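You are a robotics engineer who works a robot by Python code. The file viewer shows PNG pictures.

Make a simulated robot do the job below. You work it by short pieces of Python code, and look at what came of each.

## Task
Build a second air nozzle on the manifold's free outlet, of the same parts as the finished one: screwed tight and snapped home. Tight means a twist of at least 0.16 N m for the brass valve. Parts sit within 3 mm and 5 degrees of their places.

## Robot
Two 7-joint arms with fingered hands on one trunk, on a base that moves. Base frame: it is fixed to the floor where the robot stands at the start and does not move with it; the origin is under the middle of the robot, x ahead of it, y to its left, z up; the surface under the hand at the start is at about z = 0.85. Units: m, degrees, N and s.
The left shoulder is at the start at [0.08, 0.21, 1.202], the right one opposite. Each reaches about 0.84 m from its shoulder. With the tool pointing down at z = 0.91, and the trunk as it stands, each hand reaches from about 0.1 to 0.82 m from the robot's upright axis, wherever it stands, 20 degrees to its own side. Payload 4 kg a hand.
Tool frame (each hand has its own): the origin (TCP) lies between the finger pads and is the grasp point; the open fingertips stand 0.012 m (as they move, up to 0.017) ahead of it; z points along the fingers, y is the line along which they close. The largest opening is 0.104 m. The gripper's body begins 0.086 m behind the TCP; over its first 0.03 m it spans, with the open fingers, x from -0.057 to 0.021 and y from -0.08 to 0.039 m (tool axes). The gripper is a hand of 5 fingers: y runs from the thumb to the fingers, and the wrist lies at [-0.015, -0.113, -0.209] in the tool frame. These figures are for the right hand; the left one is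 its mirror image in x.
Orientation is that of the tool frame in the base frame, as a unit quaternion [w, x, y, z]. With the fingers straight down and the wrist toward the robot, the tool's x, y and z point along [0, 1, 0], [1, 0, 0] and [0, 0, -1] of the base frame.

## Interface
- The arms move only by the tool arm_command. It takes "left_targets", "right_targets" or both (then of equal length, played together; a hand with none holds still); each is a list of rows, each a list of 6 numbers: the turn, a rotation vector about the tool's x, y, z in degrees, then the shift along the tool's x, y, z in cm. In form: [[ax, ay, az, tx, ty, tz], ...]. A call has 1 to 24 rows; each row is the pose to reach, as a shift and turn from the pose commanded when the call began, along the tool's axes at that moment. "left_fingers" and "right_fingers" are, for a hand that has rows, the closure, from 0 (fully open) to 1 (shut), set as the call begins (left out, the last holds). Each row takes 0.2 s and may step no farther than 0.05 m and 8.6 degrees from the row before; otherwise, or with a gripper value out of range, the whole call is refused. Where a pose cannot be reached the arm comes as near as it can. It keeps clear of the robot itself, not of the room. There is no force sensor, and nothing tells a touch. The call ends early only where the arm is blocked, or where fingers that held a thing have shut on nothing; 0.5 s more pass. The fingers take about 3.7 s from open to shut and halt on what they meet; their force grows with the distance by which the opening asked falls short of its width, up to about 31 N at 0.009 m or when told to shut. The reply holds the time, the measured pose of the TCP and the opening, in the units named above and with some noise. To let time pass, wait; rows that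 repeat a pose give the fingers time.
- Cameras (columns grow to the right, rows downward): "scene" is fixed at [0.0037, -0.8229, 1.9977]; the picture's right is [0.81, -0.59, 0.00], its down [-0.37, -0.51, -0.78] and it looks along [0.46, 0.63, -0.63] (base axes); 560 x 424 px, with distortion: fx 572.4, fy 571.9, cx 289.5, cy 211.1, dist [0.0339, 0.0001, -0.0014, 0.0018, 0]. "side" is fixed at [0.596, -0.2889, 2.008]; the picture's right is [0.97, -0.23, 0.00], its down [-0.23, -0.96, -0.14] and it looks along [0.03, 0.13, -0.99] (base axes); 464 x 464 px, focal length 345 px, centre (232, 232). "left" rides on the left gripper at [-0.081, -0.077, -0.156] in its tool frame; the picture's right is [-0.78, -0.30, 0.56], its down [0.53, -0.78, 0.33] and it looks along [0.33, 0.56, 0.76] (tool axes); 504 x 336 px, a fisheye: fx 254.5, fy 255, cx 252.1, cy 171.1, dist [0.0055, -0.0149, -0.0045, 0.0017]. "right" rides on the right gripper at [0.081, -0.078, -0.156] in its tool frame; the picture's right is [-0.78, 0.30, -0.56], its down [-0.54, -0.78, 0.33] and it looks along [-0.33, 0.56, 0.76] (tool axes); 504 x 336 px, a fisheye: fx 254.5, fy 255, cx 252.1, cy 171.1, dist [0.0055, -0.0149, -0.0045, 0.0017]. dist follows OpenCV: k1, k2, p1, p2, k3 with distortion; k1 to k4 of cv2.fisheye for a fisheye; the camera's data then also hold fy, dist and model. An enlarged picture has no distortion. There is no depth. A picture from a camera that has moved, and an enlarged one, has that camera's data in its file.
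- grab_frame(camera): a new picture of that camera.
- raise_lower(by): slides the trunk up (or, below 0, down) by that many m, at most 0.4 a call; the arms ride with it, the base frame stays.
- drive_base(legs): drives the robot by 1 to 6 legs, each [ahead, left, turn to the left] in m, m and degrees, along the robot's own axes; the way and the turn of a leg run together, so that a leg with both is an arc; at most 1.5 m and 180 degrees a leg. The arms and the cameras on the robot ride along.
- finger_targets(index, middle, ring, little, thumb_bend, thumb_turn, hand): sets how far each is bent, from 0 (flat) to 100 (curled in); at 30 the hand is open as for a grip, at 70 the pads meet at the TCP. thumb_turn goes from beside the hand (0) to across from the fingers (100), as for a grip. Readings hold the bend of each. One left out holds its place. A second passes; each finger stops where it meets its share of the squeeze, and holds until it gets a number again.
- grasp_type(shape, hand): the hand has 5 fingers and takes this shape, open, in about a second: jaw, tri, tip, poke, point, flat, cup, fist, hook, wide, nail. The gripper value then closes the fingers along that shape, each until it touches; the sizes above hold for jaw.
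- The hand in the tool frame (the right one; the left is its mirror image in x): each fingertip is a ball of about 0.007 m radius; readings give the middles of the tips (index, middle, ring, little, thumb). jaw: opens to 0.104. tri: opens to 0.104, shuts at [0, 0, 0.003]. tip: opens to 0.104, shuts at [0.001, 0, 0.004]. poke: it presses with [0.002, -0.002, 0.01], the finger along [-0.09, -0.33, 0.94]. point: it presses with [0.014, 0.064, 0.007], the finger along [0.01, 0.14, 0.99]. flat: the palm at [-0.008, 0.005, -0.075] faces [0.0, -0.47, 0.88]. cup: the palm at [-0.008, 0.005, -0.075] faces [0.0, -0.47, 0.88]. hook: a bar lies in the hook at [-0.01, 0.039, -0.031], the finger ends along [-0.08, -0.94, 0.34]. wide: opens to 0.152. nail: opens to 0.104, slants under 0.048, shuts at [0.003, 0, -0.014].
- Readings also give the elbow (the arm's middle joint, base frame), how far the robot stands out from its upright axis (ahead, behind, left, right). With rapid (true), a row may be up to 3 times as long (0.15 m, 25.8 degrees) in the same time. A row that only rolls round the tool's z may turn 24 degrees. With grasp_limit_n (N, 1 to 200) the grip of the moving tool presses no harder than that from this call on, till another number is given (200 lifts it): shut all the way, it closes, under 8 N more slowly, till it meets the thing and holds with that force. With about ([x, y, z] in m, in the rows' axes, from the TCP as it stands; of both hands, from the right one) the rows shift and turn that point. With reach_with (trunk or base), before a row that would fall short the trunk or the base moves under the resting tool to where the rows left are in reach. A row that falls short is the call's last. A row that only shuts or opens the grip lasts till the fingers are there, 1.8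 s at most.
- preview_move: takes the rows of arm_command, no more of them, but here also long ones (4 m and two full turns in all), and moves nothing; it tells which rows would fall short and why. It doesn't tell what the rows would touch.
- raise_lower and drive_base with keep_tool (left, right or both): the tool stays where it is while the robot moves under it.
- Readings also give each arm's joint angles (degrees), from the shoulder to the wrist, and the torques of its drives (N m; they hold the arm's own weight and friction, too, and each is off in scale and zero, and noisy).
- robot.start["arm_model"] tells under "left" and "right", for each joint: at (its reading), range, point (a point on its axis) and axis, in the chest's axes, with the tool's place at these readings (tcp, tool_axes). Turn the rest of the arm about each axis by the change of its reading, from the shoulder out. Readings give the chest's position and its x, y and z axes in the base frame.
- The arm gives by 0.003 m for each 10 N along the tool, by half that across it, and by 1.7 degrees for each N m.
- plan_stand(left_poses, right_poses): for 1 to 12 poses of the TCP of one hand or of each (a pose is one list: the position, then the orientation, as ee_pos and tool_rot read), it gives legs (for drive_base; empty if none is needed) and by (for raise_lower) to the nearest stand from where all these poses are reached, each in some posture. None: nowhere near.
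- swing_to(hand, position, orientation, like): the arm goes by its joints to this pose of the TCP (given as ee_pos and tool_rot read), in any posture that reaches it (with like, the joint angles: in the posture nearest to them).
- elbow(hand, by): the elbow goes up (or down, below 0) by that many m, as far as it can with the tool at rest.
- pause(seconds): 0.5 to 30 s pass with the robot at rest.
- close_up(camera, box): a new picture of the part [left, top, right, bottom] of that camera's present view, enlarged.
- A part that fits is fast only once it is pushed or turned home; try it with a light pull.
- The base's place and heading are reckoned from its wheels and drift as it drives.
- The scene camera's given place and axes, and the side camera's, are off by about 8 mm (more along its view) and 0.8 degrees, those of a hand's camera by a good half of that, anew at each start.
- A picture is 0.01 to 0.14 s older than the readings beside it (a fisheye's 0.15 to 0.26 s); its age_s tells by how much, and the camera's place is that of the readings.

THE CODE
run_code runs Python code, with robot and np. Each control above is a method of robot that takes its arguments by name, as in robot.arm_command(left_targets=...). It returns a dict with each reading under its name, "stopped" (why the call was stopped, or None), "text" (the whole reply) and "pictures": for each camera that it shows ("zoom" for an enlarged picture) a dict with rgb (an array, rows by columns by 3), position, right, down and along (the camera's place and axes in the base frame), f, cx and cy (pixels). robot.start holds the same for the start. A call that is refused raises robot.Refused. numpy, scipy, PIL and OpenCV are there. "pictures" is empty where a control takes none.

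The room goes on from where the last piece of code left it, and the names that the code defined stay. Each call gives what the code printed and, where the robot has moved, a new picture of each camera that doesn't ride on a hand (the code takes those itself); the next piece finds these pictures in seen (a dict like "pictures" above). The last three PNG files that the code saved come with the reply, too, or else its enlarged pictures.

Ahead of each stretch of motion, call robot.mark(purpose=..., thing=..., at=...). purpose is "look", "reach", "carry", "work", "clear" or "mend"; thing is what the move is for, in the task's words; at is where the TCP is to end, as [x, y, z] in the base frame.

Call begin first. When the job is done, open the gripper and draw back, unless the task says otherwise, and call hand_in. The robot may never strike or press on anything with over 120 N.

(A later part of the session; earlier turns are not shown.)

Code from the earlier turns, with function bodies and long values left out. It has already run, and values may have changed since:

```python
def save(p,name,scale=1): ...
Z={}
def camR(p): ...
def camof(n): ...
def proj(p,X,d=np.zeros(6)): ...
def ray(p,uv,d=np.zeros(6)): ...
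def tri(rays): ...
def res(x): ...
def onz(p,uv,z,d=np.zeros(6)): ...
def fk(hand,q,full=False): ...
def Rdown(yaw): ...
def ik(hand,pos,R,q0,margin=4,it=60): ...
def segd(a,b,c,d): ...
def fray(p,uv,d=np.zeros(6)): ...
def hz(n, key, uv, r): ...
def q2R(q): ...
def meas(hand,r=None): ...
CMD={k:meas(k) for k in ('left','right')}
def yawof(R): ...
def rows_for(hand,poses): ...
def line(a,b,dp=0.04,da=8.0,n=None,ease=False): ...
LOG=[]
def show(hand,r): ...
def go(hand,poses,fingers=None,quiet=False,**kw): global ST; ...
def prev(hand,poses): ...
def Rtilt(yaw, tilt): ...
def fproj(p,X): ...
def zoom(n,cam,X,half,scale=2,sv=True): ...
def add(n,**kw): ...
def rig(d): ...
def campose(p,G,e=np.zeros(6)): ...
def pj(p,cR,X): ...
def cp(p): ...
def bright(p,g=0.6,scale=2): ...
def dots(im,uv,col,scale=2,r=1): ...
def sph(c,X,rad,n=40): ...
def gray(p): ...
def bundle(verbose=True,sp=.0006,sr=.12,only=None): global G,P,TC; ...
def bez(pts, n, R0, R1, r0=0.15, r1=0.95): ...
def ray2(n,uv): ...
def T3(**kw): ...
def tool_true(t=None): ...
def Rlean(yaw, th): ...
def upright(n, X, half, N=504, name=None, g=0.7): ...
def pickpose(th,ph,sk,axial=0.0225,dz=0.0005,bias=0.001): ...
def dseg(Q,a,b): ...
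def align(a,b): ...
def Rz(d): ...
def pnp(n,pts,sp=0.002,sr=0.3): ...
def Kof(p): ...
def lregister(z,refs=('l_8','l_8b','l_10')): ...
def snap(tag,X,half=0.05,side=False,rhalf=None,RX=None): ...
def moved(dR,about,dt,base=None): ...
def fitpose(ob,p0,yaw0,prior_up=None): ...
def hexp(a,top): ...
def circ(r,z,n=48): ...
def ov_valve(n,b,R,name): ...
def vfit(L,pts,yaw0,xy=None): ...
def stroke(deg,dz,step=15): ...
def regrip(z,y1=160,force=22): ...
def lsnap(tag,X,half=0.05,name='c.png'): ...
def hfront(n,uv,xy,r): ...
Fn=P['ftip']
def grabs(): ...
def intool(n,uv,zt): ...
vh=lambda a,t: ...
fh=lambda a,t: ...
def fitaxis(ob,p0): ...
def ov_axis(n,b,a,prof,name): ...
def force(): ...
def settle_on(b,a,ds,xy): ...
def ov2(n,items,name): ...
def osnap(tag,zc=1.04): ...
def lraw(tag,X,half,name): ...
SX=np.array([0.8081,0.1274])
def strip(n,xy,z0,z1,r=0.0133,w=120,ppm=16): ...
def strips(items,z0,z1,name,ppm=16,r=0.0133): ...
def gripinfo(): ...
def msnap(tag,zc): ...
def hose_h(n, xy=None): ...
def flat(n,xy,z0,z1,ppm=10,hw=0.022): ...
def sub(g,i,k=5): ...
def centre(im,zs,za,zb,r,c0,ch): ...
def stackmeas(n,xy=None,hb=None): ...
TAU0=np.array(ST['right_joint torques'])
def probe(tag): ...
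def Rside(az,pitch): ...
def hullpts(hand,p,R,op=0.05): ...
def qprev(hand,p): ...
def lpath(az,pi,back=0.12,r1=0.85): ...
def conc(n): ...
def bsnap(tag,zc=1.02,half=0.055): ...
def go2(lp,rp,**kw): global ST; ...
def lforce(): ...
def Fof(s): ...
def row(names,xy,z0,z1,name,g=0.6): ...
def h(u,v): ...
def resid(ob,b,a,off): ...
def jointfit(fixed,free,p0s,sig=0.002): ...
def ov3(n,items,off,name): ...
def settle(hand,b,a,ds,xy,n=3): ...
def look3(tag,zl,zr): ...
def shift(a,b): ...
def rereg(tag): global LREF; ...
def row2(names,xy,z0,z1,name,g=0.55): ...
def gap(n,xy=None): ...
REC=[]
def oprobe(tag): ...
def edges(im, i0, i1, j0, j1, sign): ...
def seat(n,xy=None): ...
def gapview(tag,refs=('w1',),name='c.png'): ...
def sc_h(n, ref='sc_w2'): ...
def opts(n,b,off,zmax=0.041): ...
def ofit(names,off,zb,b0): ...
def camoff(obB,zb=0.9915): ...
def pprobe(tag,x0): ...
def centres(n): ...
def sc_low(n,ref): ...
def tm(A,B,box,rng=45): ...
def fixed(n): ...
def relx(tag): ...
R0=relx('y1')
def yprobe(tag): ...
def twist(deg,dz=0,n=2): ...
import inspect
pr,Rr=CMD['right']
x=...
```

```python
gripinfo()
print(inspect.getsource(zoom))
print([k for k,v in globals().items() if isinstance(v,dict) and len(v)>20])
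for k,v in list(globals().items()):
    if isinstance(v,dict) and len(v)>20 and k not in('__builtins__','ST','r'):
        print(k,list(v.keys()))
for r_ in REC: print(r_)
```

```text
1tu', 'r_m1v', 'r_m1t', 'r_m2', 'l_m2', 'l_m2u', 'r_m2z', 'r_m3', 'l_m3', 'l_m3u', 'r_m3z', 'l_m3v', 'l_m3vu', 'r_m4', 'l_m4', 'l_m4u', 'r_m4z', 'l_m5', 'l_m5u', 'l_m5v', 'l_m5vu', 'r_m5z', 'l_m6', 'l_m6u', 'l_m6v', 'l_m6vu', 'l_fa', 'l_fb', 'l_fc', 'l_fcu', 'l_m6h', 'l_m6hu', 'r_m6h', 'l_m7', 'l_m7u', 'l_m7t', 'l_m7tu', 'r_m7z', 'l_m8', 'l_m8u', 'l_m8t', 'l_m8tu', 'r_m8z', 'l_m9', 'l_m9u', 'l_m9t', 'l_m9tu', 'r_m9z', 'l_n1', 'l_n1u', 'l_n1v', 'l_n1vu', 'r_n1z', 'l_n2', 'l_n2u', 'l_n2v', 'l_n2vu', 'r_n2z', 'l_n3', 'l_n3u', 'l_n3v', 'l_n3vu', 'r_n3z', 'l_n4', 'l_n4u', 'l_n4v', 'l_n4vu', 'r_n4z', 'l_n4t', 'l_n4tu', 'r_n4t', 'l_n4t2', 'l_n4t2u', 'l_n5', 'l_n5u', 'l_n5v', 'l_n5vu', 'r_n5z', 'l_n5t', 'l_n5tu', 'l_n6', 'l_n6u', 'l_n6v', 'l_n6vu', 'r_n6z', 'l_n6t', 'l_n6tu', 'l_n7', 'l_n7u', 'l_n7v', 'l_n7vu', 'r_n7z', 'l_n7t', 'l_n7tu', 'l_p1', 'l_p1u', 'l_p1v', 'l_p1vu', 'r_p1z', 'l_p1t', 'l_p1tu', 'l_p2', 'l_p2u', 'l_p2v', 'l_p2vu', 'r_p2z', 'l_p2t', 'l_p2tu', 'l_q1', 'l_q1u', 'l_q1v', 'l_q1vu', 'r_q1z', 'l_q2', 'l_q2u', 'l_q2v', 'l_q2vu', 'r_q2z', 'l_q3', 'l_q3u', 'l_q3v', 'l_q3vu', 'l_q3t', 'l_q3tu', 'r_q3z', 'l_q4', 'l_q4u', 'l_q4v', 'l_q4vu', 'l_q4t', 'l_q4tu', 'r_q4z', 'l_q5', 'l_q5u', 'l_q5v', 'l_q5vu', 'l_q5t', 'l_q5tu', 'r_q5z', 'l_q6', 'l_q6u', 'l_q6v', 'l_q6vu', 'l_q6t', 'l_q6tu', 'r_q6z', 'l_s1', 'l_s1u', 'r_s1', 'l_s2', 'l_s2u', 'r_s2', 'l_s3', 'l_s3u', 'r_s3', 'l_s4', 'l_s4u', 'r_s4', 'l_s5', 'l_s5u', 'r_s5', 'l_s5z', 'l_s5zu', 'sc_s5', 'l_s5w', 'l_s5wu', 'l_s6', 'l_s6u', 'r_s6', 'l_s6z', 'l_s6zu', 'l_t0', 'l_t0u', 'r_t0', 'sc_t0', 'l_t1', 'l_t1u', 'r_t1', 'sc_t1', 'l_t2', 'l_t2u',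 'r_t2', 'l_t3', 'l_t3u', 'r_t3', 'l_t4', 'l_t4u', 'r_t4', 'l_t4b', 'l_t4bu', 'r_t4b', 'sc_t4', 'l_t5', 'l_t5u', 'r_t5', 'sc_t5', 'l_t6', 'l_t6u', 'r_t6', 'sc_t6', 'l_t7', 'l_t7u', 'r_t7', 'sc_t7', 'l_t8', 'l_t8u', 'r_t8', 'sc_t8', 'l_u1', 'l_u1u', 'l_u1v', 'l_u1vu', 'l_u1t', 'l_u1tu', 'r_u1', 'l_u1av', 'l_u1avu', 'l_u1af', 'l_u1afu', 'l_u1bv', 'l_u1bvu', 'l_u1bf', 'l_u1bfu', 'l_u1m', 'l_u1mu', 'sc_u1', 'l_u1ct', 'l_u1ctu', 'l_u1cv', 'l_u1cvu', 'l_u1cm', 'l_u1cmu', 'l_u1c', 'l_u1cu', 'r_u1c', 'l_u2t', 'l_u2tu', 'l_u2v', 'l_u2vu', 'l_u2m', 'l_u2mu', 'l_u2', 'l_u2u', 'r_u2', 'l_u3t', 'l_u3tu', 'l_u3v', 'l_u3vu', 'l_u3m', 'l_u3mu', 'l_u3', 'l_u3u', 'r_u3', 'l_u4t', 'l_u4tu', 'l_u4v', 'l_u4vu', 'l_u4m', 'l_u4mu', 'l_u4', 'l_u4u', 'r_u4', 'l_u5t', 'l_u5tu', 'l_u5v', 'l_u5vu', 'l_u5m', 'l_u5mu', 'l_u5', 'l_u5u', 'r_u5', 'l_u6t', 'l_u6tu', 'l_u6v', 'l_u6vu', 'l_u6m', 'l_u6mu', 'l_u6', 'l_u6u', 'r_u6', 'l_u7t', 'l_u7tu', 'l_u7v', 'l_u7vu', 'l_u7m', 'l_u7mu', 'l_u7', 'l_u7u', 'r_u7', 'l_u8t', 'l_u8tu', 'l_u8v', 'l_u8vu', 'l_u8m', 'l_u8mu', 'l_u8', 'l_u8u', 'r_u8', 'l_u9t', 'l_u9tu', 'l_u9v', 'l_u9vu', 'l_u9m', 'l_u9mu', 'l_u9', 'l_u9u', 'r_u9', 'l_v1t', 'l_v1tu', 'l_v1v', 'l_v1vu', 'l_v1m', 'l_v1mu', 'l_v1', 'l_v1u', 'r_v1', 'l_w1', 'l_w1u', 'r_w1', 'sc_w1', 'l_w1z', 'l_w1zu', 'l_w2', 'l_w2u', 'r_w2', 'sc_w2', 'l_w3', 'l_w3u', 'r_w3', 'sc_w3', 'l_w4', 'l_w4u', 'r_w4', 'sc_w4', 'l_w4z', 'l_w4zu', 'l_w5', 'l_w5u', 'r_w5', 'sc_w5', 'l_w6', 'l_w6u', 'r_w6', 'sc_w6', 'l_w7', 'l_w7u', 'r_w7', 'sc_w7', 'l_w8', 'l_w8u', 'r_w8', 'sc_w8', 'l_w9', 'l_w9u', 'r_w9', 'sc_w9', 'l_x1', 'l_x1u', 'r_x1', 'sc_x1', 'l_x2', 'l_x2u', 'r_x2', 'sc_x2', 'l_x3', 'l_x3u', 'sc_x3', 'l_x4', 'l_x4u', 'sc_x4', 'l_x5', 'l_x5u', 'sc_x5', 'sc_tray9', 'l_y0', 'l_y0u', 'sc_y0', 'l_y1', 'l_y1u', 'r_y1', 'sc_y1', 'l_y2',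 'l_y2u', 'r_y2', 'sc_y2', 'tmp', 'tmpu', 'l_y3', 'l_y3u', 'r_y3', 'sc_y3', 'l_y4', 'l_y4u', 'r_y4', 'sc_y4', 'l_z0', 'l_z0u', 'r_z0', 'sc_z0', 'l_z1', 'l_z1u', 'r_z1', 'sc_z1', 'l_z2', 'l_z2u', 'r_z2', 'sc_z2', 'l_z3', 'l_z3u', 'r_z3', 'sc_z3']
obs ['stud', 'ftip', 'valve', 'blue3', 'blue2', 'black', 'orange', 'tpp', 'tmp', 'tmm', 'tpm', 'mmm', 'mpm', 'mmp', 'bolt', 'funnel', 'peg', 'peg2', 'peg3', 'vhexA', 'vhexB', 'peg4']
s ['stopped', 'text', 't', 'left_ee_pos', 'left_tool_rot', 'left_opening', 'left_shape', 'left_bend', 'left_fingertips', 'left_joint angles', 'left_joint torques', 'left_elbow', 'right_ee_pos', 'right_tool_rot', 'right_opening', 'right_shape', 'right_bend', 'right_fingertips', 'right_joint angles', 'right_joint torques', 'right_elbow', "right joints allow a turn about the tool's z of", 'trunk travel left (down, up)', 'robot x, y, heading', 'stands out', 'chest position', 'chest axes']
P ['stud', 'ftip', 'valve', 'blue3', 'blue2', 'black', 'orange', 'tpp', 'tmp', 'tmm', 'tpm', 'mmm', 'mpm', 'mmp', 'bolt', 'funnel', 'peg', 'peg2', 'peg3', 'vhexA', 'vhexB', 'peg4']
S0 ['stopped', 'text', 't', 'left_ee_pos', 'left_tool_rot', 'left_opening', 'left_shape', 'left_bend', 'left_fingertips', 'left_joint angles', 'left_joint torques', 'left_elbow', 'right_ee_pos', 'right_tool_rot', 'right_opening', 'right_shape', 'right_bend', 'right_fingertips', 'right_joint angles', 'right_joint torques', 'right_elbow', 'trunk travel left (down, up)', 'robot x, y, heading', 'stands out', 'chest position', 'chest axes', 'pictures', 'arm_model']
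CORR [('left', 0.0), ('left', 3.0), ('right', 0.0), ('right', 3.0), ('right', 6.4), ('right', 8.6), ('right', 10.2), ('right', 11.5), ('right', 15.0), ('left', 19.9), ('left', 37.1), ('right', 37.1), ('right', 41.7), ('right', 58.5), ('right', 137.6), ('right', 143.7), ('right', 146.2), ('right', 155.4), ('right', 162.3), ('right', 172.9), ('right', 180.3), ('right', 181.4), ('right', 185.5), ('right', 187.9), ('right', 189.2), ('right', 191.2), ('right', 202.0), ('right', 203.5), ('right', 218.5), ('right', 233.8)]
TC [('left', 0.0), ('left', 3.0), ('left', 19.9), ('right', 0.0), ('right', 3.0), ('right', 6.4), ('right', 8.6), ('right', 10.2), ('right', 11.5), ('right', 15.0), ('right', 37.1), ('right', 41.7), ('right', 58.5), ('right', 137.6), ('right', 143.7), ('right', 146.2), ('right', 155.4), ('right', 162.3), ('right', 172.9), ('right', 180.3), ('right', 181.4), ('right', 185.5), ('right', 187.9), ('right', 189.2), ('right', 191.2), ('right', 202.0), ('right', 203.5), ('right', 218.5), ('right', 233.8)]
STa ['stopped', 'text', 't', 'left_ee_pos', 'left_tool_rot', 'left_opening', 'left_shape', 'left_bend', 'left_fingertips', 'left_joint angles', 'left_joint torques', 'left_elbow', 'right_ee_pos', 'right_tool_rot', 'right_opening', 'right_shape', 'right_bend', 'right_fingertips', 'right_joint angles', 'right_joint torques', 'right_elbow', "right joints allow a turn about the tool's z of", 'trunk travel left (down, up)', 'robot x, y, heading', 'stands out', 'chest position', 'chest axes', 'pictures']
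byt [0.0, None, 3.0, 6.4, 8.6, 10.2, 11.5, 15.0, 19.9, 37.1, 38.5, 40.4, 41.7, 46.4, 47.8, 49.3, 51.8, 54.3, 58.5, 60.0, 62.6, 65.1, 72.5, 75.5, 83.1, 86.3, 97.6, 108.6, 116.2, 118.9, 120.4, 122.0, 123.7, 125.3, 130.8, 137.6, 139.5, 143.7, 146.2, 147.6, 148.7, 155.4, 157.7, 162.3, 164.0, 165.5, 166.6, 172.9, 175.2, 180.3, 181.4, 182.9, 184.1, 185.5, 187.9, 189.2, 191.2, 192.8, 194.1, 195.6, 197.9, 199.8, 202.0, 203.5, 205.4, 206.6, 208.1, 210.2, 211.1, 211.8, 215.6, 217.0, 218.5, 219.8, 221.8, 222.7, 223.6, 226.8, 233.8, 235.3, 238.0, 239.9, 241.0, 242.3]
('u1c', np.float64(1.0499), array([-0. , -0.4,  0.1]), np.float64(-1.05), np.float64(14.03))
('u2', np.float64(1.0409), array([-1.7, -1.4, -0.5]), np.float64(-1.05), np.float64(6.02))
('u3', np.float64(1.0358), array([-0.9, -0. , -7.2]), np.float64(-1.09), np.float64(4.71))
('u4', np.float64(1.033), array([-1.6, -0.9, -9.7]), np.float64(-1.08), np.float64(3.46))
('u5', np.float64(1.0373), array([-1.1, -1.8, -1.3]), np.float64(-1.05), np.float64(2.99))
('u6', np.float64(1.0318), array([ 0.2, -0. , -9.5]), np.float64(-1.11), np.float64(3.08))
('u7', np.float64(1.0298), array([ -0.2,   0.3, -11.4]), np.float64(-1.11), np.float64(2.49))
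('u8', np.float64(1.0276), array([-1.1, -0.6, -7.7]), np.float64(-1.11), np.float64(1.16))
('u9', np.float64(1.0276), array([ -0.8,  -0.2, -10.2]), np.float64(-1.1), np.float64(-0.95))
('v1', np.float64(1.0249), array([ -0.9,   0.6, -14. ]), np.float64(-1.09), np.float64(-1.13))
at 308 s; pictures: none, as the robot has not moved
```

```python
print(LOG[-1][2].keys())
for i,(hd,c,r_) in enumerate(LOG):
    t=r_.get('time',r_.get('t'))
    if i<len(LOG)-110: continue
    p_,Rt_,pts,axs=fk('right',r_['right_joint angles'],True);Jv=np.cross(axs,p_-pts);w=1/np.array([.4,.5,.5,.5,.15,.15,.05])
    F=np.linalg.lstsq(Jv*w[:,None],(np.array(r_['right_joint torques'])-TAU0)*w,rcond=None)[0]
    print(i,hd[0],t,c[0].round(4),'F',F.round(1),[ (k[:1],r_[k]) for k in r_ if 'open' in k or 'width' in k])
```

```text
[0.8071 0.1279 0.9145] F [ 0.4 -2.6  9.9] [('l', 0.1036), ('r', 0.0167)]
34 r 118.9 [0.8071 0.1279 0.9135] F [-3.  -3.7  3. ] [('l', 0.1036), ('r', 0.0167)]
35 r 120.4 [0.8071 0.1279 0.9135] F [-2.  -4.1  4.7] [('l', 0.1036), ('r', 0.0164)]
36 r 122.0 [0.8071 0.1279 0.9135] F [-3.  -5.4  8.4] [('l', 0.1036), ('r', 0.0163)]
37 r 123.7 [0.8071 0.1279 0.9135] F [ 1.  -2.2  7.6] [('l', 0.1036), ('r', 0.0143)]
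38 r 125.3 [0.8071 0.1279 0.9135] F [-2.6 -3.3  7.9] [('l', 0.1036), ('r', 0.0524)]
39 r 126.6 [0.8071 0.1279 0.9135] F [-1.8 -3.4  5.9] [('l', 0.1036), ('r', 0.0389)]
40 r 128.3 [0.8071 0.1279 0.9135] F [-3.3 -3.7  6.5] [('l', 0.1036), ('r', 0.0169)]
41 r 130.8 [0.8079 0.1284 0.9135] F [9.  5.  5.3] [('l', 0.1036), ('r', 0.0129)]
42 r 132.5 [0.8079 0.1284 0.9135] F [-2.7 -3.4  8.1] [('l', 0.1036), ('r', 0.052)]
43 r 137.6 [ 0.7431 -0.1005  0.9105] F [-2.8  1.6  2.7] [('l', 0.1036), ('r', 0.0476)]
44 r 139.5 [ 0.7434 -0.0991  0.9105] F [-2.7  2.   3.1] [('l', 0.1036), ('r', 0.0209)]
45 r 143.7 [0.8071 0.1279 1.0073] F [-1.2 -1.2  1.9] [('l', 0.1036), ('r', 0.0167)]
46 r 146.2 [0.805  0.1267 0.9852] F [-3.  -2.6  0.9] [('l', 0.1036), ('r', 0.017)]
47 r 147.6 [0.8065 0.1277 0.9752] F [-3.2 -1.5 -9.1] [('l', 0.1036), ('r', 0.0171)]
48 r 148.7 [0.8065 0.1277 0.9837] F [-2.1 -4.5  4.9] [('l', 0.1036), ('r', 0.017)]
49 r 150.0 [0.8065 0.1277 0.9817] F [-1.4 -0.9  1.3] [('l', 0.1036), ('r', 0.0447)]
50 r 155.4 [ 0.6749 -0.1261  0.8738] F [-3.5  2.8  4.4] [('l', 0.1036), ('r', 0.0452)]
51 r 157.7 [ 0.6772 -0.1257  0.8738] F [-3.4  3.1  3.1] [('l', 0.1036), ('r', 0.0177)]
52 r 162.3 [0.8071 0.1279 1.034 ] F [-0.4 -0.5  0.5] [('l', 0.1036), ('r', 0.0158)]
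53 r 164.0 [0.8087 0.1271 1.0125] F [-0.5 -0.2  0.5] [('l', 0.1036), ('r', 0.0156)]
54 r 165.5 [0.8087 0.1271 1.    ] F [  2.7   1.9 -14.7] [('l', 0.1036), ('r', 0.0161)]
55 r 166.6 [0.8081 0.1271 1.0092] F [-2.5 -2.8  6.9] [('l', 0.1036), ('r', 0.0159)]
56 r 167.9 [0.8081 0.1271 1.0067] F [-0.9 -0.7  0.7] [('l', 0.1036), ('r', 0.0392)]
57 r 172.9 [ 0.6347 -0.0975  0.8722] F [-5.5  2.8  1.7] [('l', 0.1036), ('r', 0.0397)]
58 r 175.2 [ 0.6342 -0.0978  0.8692] F [-3.6  3.8 -2.2] [('l', 0.1036), ('r', 0.0094)]
59 r 180.3 [0.8071 0.1279 1.056 ] F [-0.8 -0.9  1.3] [('l', 0.1036), ('r', 0.0086)]
60 r 181.4 [0.8085 0.1273 1.0442] F [-0.2 -0.4  0.5] [('l', 0.1036), ('r', 0.0086)]
61 r 182.9 [0.8079 0.1278 1.0332] F [-0.3  0.7 -8.1] [('l', 0.1036), ('r', 0.0085)]
62 r 184.1 [0.8079 0.1278 1.0272] F [-0.5 -0.7 -8.9] [('l', 0.1036), ('r', 0.0084)]
63 r 185.5 [0.8079 0.1278 1.0352] F [-0.3  0.1  0.1] [('l', 0.1036), ('r', 0.008)]
64 r 187.9 [0.8048 0.1297 1.056 ] F [-0.3 -0.7  0.8] [('l', 0.1036), ('r', 0.0086)]
65 r 189.2 [0.807  0.1294 1.0492] F [ 0.3  0.3 -0.3] [('l', 0.1036), ('r', 0.0079)]
66 r 191.2 [0.8074 0.1292 1.0352] F [-0.3 -0.2  0.3] [('l', 0.1036), ('r', 0.0079)]
67 r 192.8 [0.8071 0.1292 1.0254] F [ -0.4   1.2 -12. ] [('l', 0.1036), ('r', 0.0079)]
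68 r 194.1 [0.8071 0.1292 1.0332] F [-0.9 -0.7  1.1] [('l', 0.1036), ('r', 0.0079)]
69 r 195.6 [0.8071 0.1292 1.0357] F [-0.9 -0.8  1.3] [('l', 0.1036), ('r', 0.0087)]
70 r 196.4 [0.8071 0.1292 1.0315] F [-0.8 -1.1 -1.3] [('l', 0.1036), ('r', 0.008)]
71 r 197.9 [0.8071 0.1292 1.0315] F [-1.  -1.1  1.2] [('l', 0.1036), ('r', 0.0384)]
72 r 199.8 [0.8075 0.1282 1.0358] F [-0.4 -0.4  0.9] [('l', 0.1036), ('r', 0.0105)]
73 r 202.0 [0.8071 0.1279 1.0858] F [-0.6 -0.7  1.4] [('l', 0.1036), ('r', 0.0104)]
74 r 203.5 [0.8056 0.1281 1.0503] F [-0.6 -0.4  1.3] [('l', 0.1036), ('r', 0.0105)]
75 r 205.4 [0.806  0.1274 1.0339] F [-1.3 -0.8 -0.1] [('l', 0.1036), ('r', 0.0102)]
76 r 206.6 [0.8063 0.1273 1.0254] F [  0.3   1.1 -13.2] [('l', 0.1036), ('r', 0.0108)]
77 r 208.1 [0.8063 0.1273 1.0324] F [-1.2 -0.8  1.5] [('l', 0.1036), ('r', 0.0386)]
78 r 210.2 [0.8065 0.1275 1.0392] F [-0.6 -0.1  2. ] [('l', 0.1036), ('r', 0.014)]
79 r 211.1 [0.8065 0.1275 1.0422] F [-1.  -0.6  2.7] [('l', 0.1036), ('r', 0.0137)]
80 r 211.8 [0.8065 0.1275 1.0447] F [-1.  -1.   2.2] [('l', 0.1036), ('r', 0.0137)]
81 r 213.5 [0.8065 0.1275 1.0368] F [-0.5 -0.1  0.3] [('l', 0.1036), ('r', 0.0234)]
82 r 215.6 [0.8065 0.1275 1.0368] F [0.1 0.4 0.7] [('l', 0.1036), ('r', 0.0141)]
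83 r 217.0 [0.8065 0.1275 1.0398] F [ 0.3  0.7 -0.2] [('l', 0.1036), ('r', 0.0144)]
84 r 218.5 [0.8057 0.1273 1.0638] F [-0.4 -0.2  0.6] [('l', 0.1036), ('r', 0.0144)]
85 r 219.8 [0.8057 0.1277 1.0523] F [0. 0. 0.] [('l', 0.1036), ('r', 0.0143)]
86 r 221.8 [0.8055 0.1276 1.0343] F [ 0.1 -0.6 -3.1] [('l', 0.1036), ('r', 0.0143)]
87 r 222.7 [0.8055 0.1276 1.0318] F [-0.7  0.1 -6.5] [('l', 0.1036), ('r', 0.0144)]
88 r 223.6 [0.8055 0.1276 1.0293] F [-0.8  0.1 -8.8] [('l', 0.1036), ('r', 0.0146)]
89 r 224.4 [0.8055 0.1276 1.0341] F [-2.1 -1.8 -0.9] [('l', 0.1036), ('r', 0.0149)]
90 l 233.8 [0.7822 0.1507 1.0042] F [-1.2 -1.9 -1.5] [('l', 0.0497), ('r', 0.0159)]
91 l 235.3 [0.8068 0.1304 1.0044] F [-0.8 -1.8 -2.3] [('l', 0.0374), ('r', 0.0159)]
92 l 238.0 [0.8068 0.1304 1.0044] F [-0.2 -1.4 -2.2] [('l', 0.0203), ('r', 0.0159)]
93 r 238.7 [0.8055 0.1276 1.0346] F [ 0.7  0.2 -1.2] [('l', 0.021), ('r', 0.0163)]
94 r 244.8 [0.8055 0.1276 1.0659] F [0.6 0.9 7.9] [('l', 0.0207), ('r', 0.0132)]
95 r 245.4 [0.8055 0.1276 1.0719] F [-0.3 -0.3 10.5] [('l', 0.0207), ('r', 0.0133)]
96 r 246.8 [0.8055 0.1276 1.0809] F [ 0.2 -0.3 -0.2] [('l', 0.0195), ('r', 0.0134)]
97 l 249.5 [0.8093 0.1326 1.0145] F [-0.  -0.6  0.5] [('l', 0.0221), ('r', 0.0136)]
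98 l 251.0 [0.8079 0.1316 0.995 ] F [ 0.8 -0.  -0.8] [('l', 0.0229), ('r', 0.0136)]
99 l 252.3 [0.8079 0.1316 1.0015] F [ 0.2 -0.5 -0.1] [('l', 0.0464), ('r', 0.0144)]
100 r 259.0 [0.8055 0.1285 1.0409] F [-1.7 -1.4 -0.5] [('l', 0.047), ('r', 0.0149)]
101 r 260.0 [0.8042 0.1284 1.0358] F [-0.9 -0.  -7.2] [('l', 0.047), ('r', 0.0139)]
102 r 261.1 [0.8044 0.1278 1.033 ] F [-1.6 -0.9 -9.7] [('l', 0.047), ('r', 0.0147)]
103 r 262.3 [0.8056 0.1273 1.0373] F [-1.1 -1.8 -1.3] [('l', 0.047), ('r', 0.0148)]
104 r 263.2 [0.8056 0.1273 1.0318] F [ 0.2 -0.  -9.5] [('l', 0.047), ('r', 0.0156)]
105 r 264.1 [0.8054 0.1273 1.0298] F [ -0.2   0.3 -11.4] [('l', 0.047), ('r', 0.0157)]
106 r 264.7 [0.8046 0.1271 1.0276] F [-1.1 -0.6 -7.7] [('l', 0.047), ('r', 0.0157)]
107 r 265.2 [0.8044 0.1271 1.0276] F [ -0.8  -0.2 -10.2] [('l', 0.047), ('r', 0.0157)]
108 r 266.0 [0.804  0.127  1.0249] F [ -0.9   0.6 -14. ] [('l', 0.047), ('r', 0.0156)]
109 r 276.3 [0.8053 0.1265 1.026 ] F [-1.4 -1.  -6.7] [('l', 0.0194), ('r', 0.0145)]
110 r 279.4 [0.8047 0.1256 1.0291] F [-3.  -2.1 -7.5] [('l', 0.0214), ('r', 0.015)]
111 r 280.2 [0.806  0.1265 1.0271] F [-1.8 -1.2 -8.6] [('l', 0.0214), ('r', 0.0154)]
112 r 281.3 [0.8065 0.127  1.0313] F [-1.  -1.1  1.7] [('l', 0.0214), ('r', 0.0358)]
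113 r 282.9 [0.808 0.128 1.096] F [ 0.1 -0.3  0.5] [('l', 0.0209), ('r', 0.0333)]
114 r 285.7 [0.8072 0.124  1.0876] F [ 0.5 -0.2 -0.5] [('l', 0.0203), ('r', 0.0001)]
115 r 287.0 [0.8072 0.1254 1.0771] F [-1.5 -1.9 -4.3] [('l', 0.0204), ('r', 0.0001)]
116 r 288.3 [0.8092 0.1268 1.0731] F [ -0.5  -0.9 -10.5] [('l', 0.0203), ('r', 0.0001)]
117 r 289.4 [0.8112 0.1281 1.0734] F [-1.6 -1.2 -6. ] [('l', 0.0203), ('r', 0.0001)]
118 r 290.8 [0.8073 0.1254 1.075 ] F [-0.9 -1.  -2.9] [('l', 0.0203), ('r', 0.0001)]
119 r 291.9 [0.8062 0.1277 1.094 ] F [-0.4 -1.2  0.9] [('l', 0.0188), ('r', 0.0001)]
120 r 300.0 [0.8062 0.1277 1.0352] F [ 0.1  0.2 -0.9] [('l', 0.0195), ('r', 0.025)]
121 r 301.3 [0.8072 0.127  1.0342] F [-0.9 -0.1  0.5] [('l', 0.0195), ('r', 0.0133)]
122 r 302.6 [0.8072 0.127  1.0412] F [-1.2 -1.5  7.3] [('l', 0.0207), ('r', 0.0133)]
123 r 303.4 [0.8074 0.1268 1.0412] F [-1.6 -1.4  7. ] [('l', 0.0199), ('r', 0.0125)]
124 r 304.2 [0.8076 0.1267 1.0412] F [-2.1 -0.9  7.3] [('l', 0.0202), ('r', 0.012)]
125 r 305.7 [0.8076 0.1267 1.0346] F [-0.4 -0.4  0.9] [('l', 0.0188), ('r', 0.0117)]
126 r 307.1 [0.8076 0.1267 1.0307] F [ 0.5 -1.1 -4.7] [('l', 0.0224), ('r', 0.0118)]
127 r 308.4 [0.8076 0.1267 1.0282] F [ 0.5 -1.5 -7.8] [('l', 0.0215), ('r', 0.0118)]
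at 308 s; pictures: none, as the robot has not moved
```

```python
gripinfo()
from PIL import Image,ImageDraw
def mont(tags,name,cols=4,box=None,sc=1.0):
    ims=[]
    for t in tags:
        I=fixed('l_'+t).astype(float);I=(255*(I/255)**0.7).clip(0,255).astype('uint8');im=Image.fromarray(I)
        if box: im=im.crop(box)
        im=im.resize((int(im.width*sc),int(im.height*sc)));ImageDraw.Draw(im).text((5,5),t,fill=(255,255,0));ims.append(im)
    W,H=ims[0].size;rows=-(-len(ims)//cols);M=Image.new('RGB',(W*cols,H*rows))
    for i,im in enumerate(ims):M.paste(im,((i%cols)*W,(i//cols)*H))
    M.save(name);print(M.size)
mont(['w2','w3','w4','w5','w6','w7','w8','w9'],'a.png',4,(100,0,420,520))
mont(['x1','x2','x3','x4','x5','y0','y1','y2'],'b.png',4,(100,0,420,520))
```

```text
centre [0.  1.3] d 15.5 [65.0, 66.0, 100.0, 100.0, 66.0, 100.0]
(1280, 1040)
(1280, 1040)
at 308 s; pictures: a.png, b.png
```

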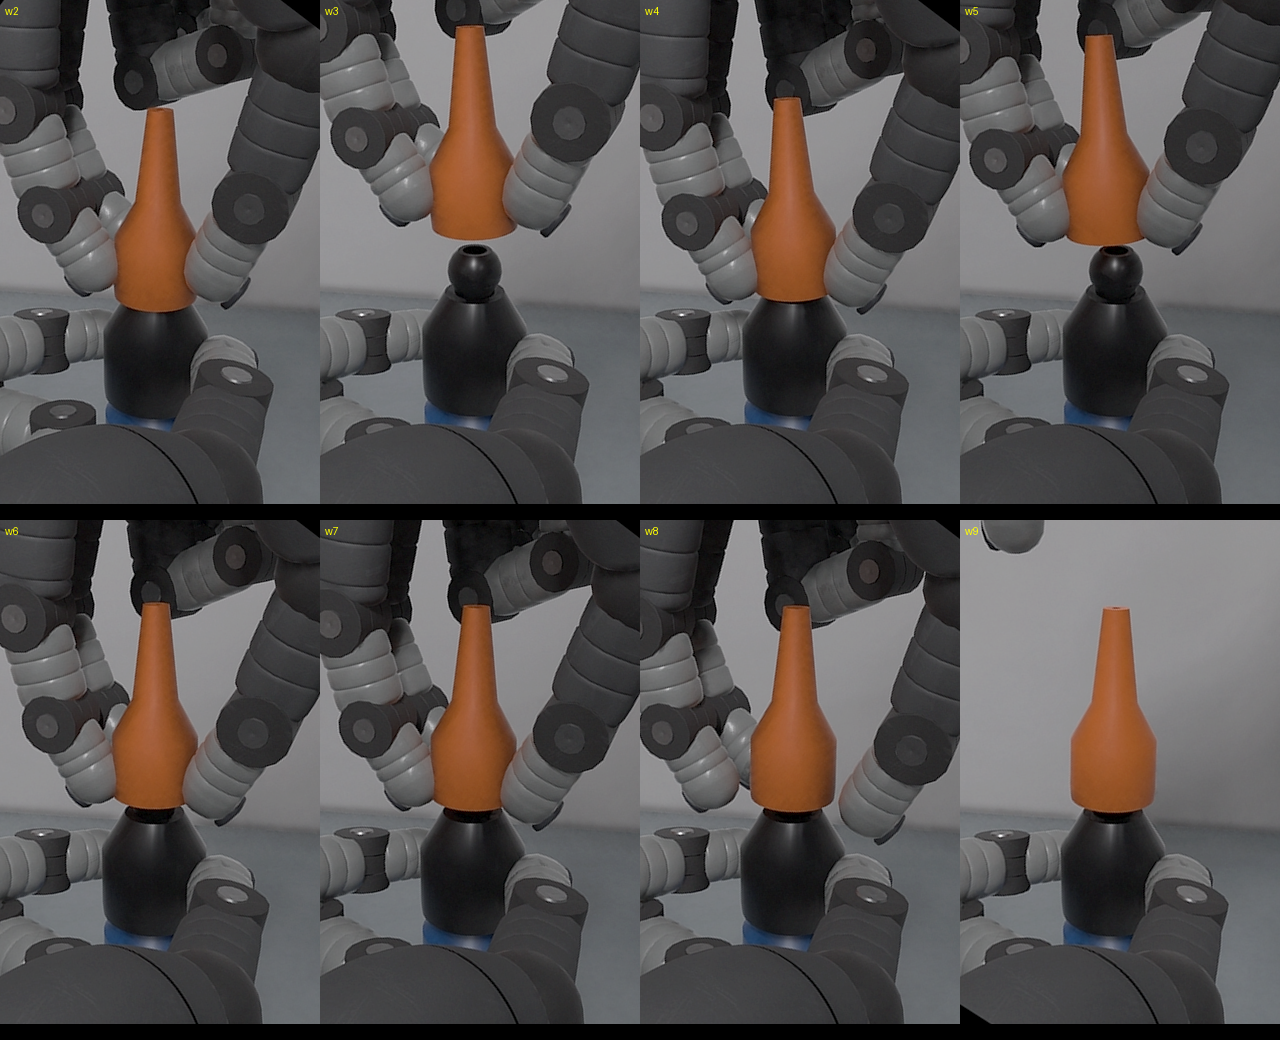

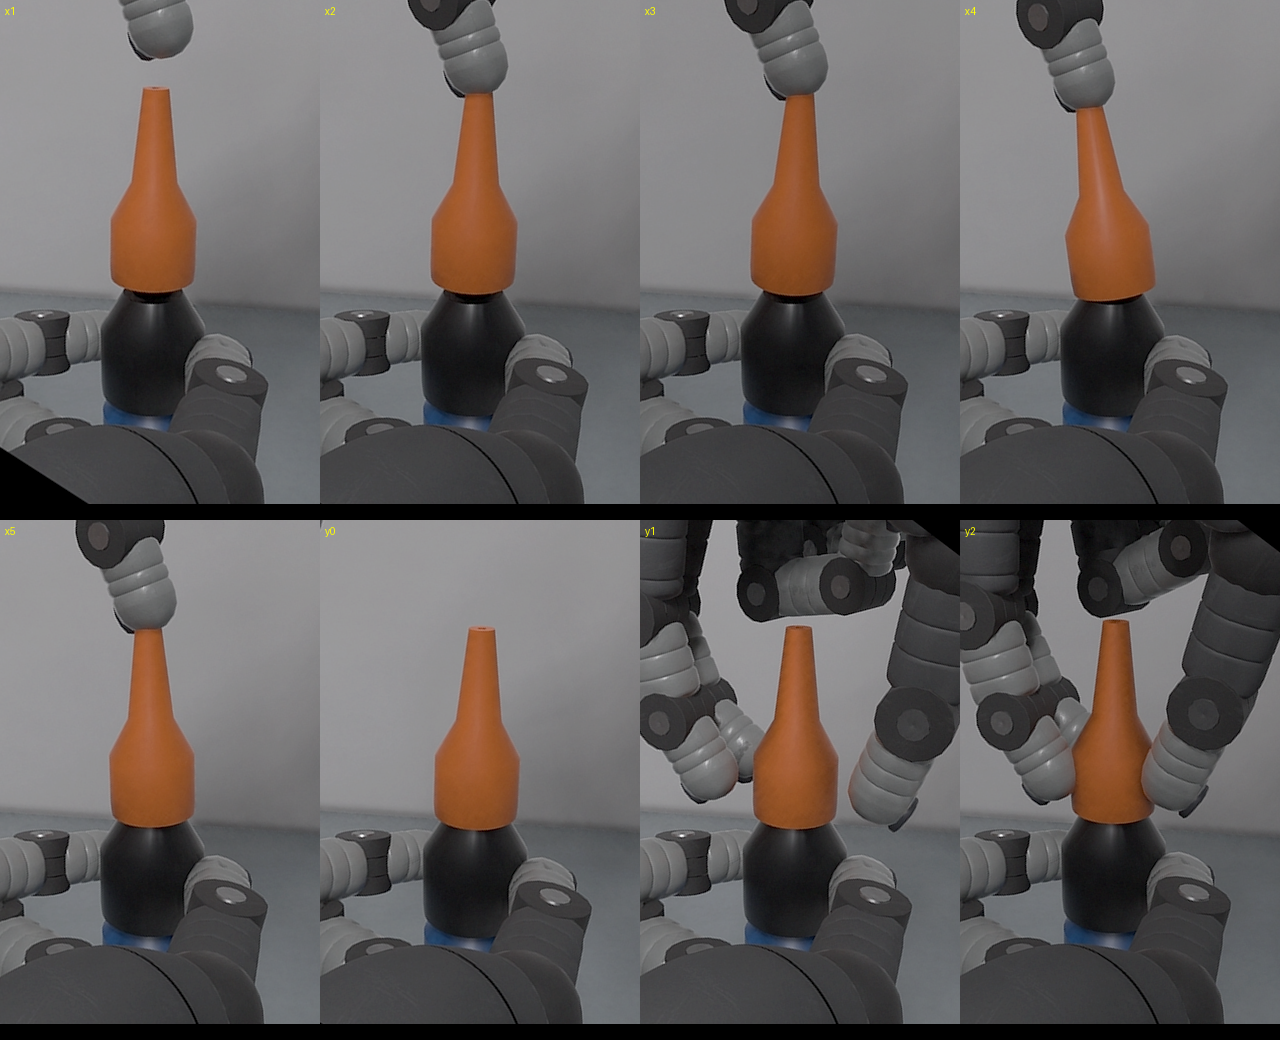

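```python
def mont2(tags,name,cols=4,box=(280,60,600,620),sc=1.0,pre='sc_'):
    ims=[]
    for t in tags:
        I=np.asarray(Z[pre+t]['rgb']).astype(float);I=(255*(I/255)**0.6).clip(0,255).astype('uint8');im=Image.fromarray(I)
        im=im.resize((im.width*2,im.height*2),Image.BICUBIC)
        if box: im=im.crop(box)
        im=im.resize((int(im.width*sc),int(im.height*sc)));ImageDraw.Draw(im).text((5,5),t,fill=(255,255,0));ims.append(im)
    W,H=ims[0].size;rows=-(-len(ims)//cols);M=Image.new('RGB',(W*cols,H*rows))
    for i,im in enumerate(ims):M.paste(im,((i%cols)*W,(i//cols)*H))
    M.save(name);print(M.size)
mont2(['w9','x1','x2','x3','x4','x5','y0'],'a.png',7,(380,200,580,840))
mont2(['w9','x1','x2','w8'],'b.png',2,None,0.7,'r_')
for t in ['w2','w4','w6','w7','w8','w9','x1','x2','x3','x5','y0','y1','y2','y3','y4','z1','z2','z3']:
    try:
        r=relx(t);print(t,round(-1.1+(r[0]-R0[0])/3.55,2),round((r[1]-R0[1])/4.3,2))
    except Exception as e: print(t,e)
```

```text
(1400, 640)
(1410, 1410)
w2 -1.53 0.14
w4 0.36 -2.46
w6 4.24 -0.43
w7 3.37 -0.06
w8 3.15 0.02
w9 3.17 -0.15
x1 3.08 -0.16
x2 2.68 0.5
x3 2.26 0.95
x5 -1.05 -1.7
y0 -1.19 0.66
y1 -1.1 0.0
y2 -0.9 -0.43
y3 -0.98 -0.42
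y4 -0.04 -1.13
z1 -0.19 -0.89
z2 -0.67 -1.69
z3 -1.01 -1.73
at 308 s; pictures: a.png, b.png
```

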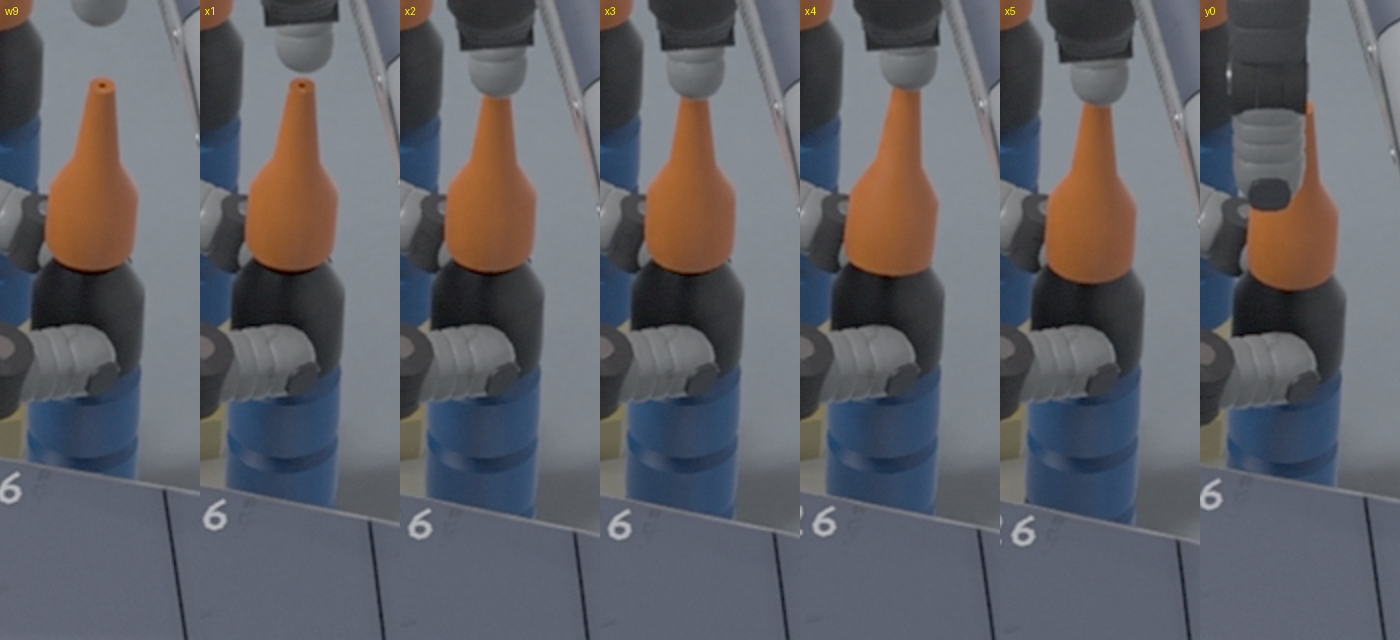

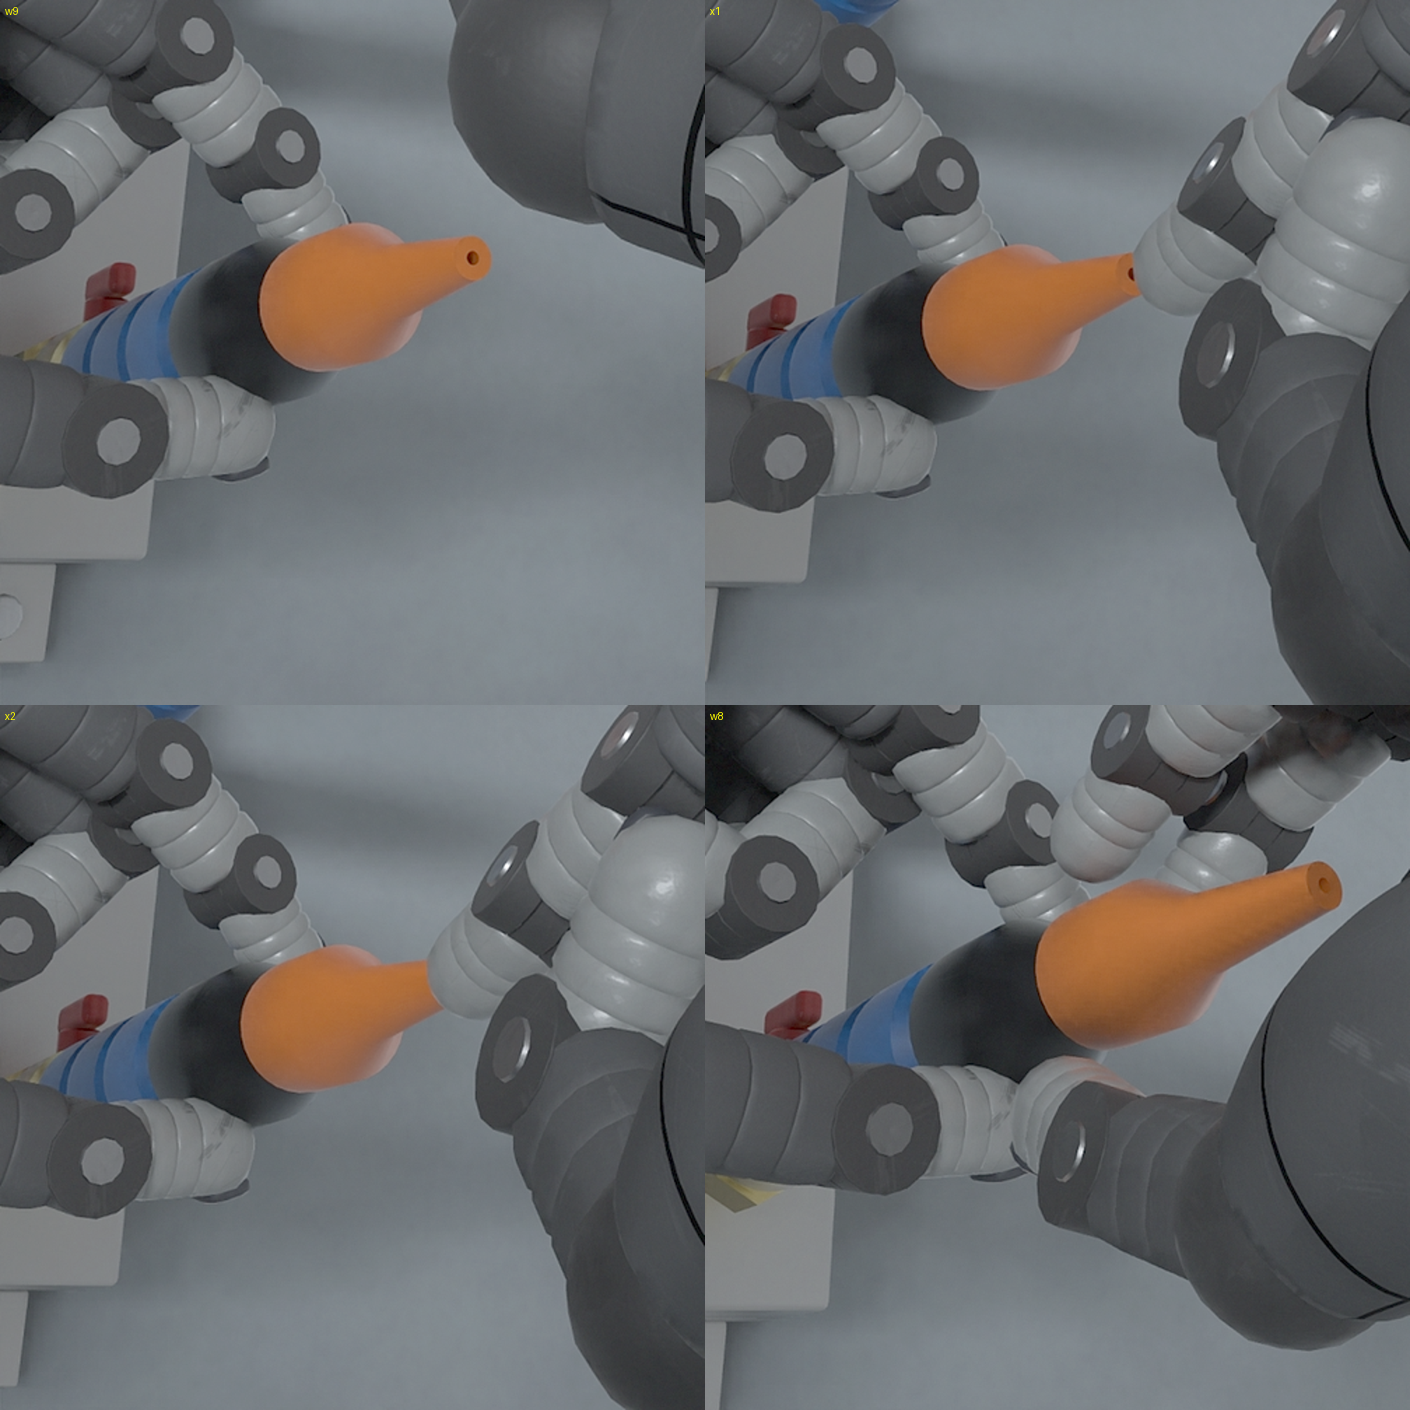

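```python
for t in ['w3','w4','w5','w6','w7','w8','w9','x1','x2','x3','x4','x5','y0','y1','z3']:
    try: sc_h('sc_'+t)
    except Exception as e: print(t,e)
print(list(Z.keys())[:120])
bright(Z['sc_tray9'],0.7).save('a.png')
strips([('l_fc',Fn),('l_q6t',SX),('l_n4t',SX),('l_p2t',SX)],0.985,1.075,'b.png')
```

```text
sc_w3 [('hose', array([-0.02, -0.03]), 0.99), ('fin', array([ 0.03, -0.07]), 0.99)]
sc_w4 [('hose', array([-0.09, -0.07]), 0.99), ('fin', array([ 0.  , -0.08]), 0.99)]
sc_w5 [('hose', array([-0.06,  1.  ]), 0.98), ('fin', array([-0.  , -0.01]), 1.0)]
sc_w6 [('hose', array([0.04, 0.72]), 0.98), ('fin', array([-0.08,  0.02]), 0.98)]
sc_w7 [('hose', array([0.04, 0.73]), 0.98), ('fin', array([-0.09, -0.  ]), 0.98)]
sc_w8 [('hose', array([0.06, 0.8 ]), 0.98), ('fin', array([-0.16,  0.02]), 0.96)]
sc_w9 [('hose', array([0.92, 2.65]), 0.73), ('fin', array([-0.01, -0.04]), 1.0)]
sc_x1 [('hose', array([0.07, 0.79]), 0.98), ('fin', array([-0.01, -0.04]), 1.0)]
sc_x2 [('hose', array([0.02, 0.76]), 0.98), ('fin', array([-0.01, -0.05]), 1.0)]
sc_x3 [('hose', array([0.03, 0.77]), 0.98), ('fin', array([ 0.03, -0.05]), 1.0)]
sc_x4 [('hose', array([0.05, 0.73]), 0.98), ('fin', array([-0.01, -0.04]), 1.0)]
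sc_x5 [('hose', array([0.08, 0.74]), 0.98), ('fin', array([-0.01, -0.04]), 1.0)]
sc_y0 [('hose', array([0.86, 0.62]), 0.76), ('fin', array([-0.01, -0.05]), 0.99)]
sc_y1 [('hose', array([ 0.27, -0.39]), 0.98), ('fin', array([-0.02, -0.11]), 0.99)]
sc_z3 [('hose', array([0.25, 0.81]), 0.98), ('fin', array([-1.17,  0.29]), 0.73)]
['sc_man', 'sc_tray', 'si_tray', 'sc_noz', 'sc_out', 'si_man', 'sc_val', 'sc_sm', 'si_t2', 'left0', 'right0', 'l_tray', 'l_man', 'r_tray', 'r_1', 'l_1', 'r_2', 'r_2b', 'r_3', 'r_f', 'si_f', 'sc_f', 'r_4', 'si_4', 'r_4b', 'r_5', 'si_5', 'r_6', 'si_6', 'sc_6', 'r_7', 'si_7', 'sc_7', 'l_6', 'sc_l', 'l_8', 'l_8b', 'l_9', 'l_9u', 'r_9', 'l_10', 'l_10u', 'r_11', 'l_11', 'l_11u', 'si_11', 'r_12', 'l_12', 'l_12u', 'si_12', 'r_13', 'l_13', 'l_13u', 'si_13', 'r_14', 'l_14', 'l_14u', 'si_14', 'r_15', 'l_15', 'l_15u', 'si_15', 'l_16', 'l_16u', 'r_17', 'l_17', 'l_17u', 'si_17', 'r_18', 'l_18', 'l_18u', 'si_18', 'r_19', 'l_19', 'l_19u', 'si_19', 'r_20', 'l_20', 'l_20u', 'si_20', 'r_21', 'l_21', 'l_21u', 'si_21', 'r_22', 'l_22', 'l_22u', 'sc_22', 'r_23', 'l_23', 'l_23u', 'si_23', 'r_24', 'l_24', 'l_24u', 'si_24', 'r_25', 'l_25', 'l_25u', 'l_26', 'l_26u', 'r_27', 'l_27', 'l_27u', 'r_28', 'l_28', 'l_28u', 'l_f1', 'l_f1u', 'l_f2', 'l_f2u', 'r_29', 'l_29', 'l_29u', 'l_30', 'l_30u', 'r_31', 'l_31', 'l_31u', 'r_32']
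at 308 s; pictures: a.png, b.png
```

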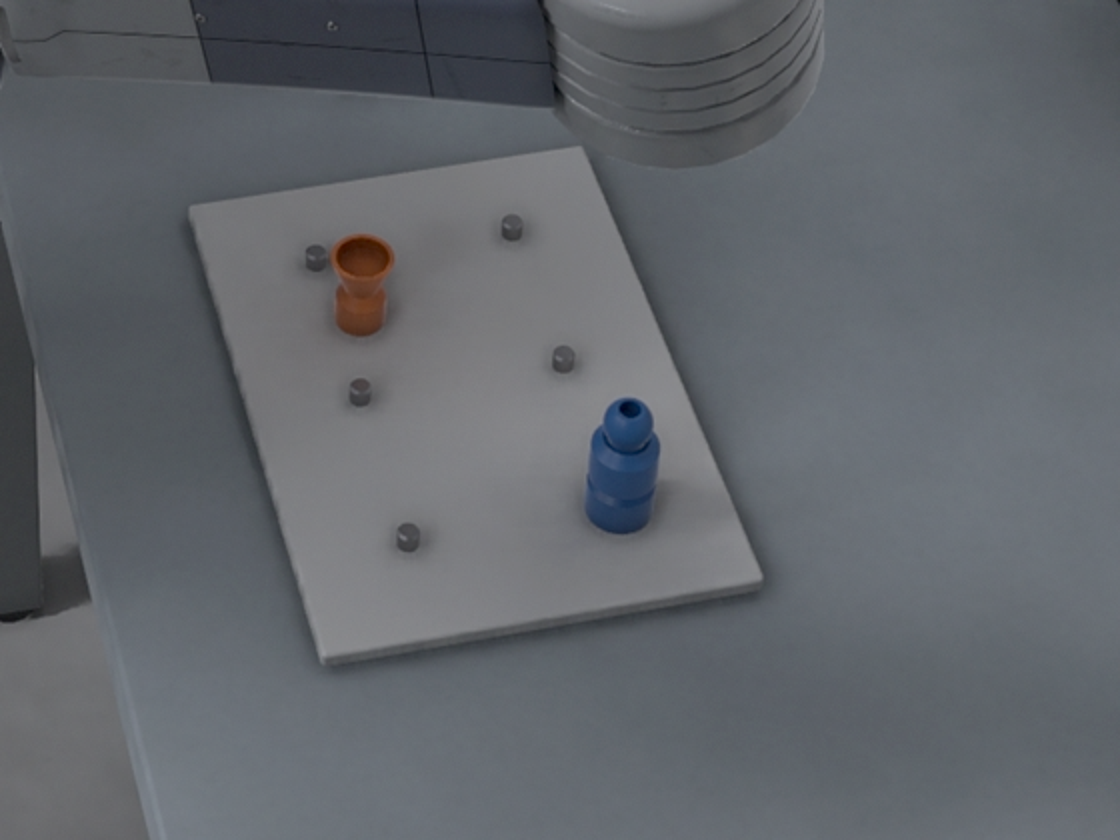

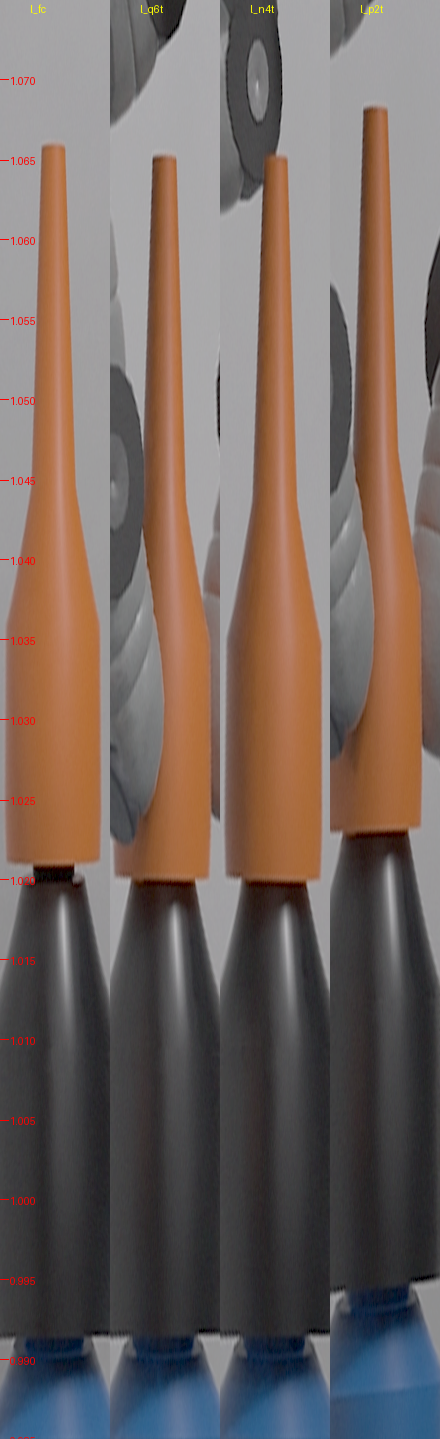

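```python
sc_h('sc_z2')
robot.mark(purpose="work",thing="orange nozzle tip",at=[float(pr[0]),float(pr[1]),1.020])
go('right',[(np.r_[pr[:2],z],Rr) for z in (1.0282,1.0278,1.027,1.026,1.025,1.024,1.024)],fingers=1.0,quiet=True,grasp_limit_n=25)
x=yprobe('z4');sc_h('sc_z4');gripinfo()
```

```text
sc_z2 [('hose', array([0.28, 0.93]), 0.97), ('fin', array([-0.98,  0.31]), 0.75)]
z4 yaw 67 cmd z 1.0240 F [  1.1   1.1 -13.9] L [ 1.6 -2.5 -0.9] x -1.67 spout -2.64 mm tau7 [-0.77, -0.16, -0.31]
sc_z4 [('hose', array([0.18, 1.  ]), 0.98), ('fin', array([-1.58,  0.52]), 0.66)]
centre [1.2 1.4] d 14.8 [66.0, 68.0, 100.0, 100.0, 65.0, 100.0]
at 310 s; pictures: scene, side, a.png, b.png, c.png
```

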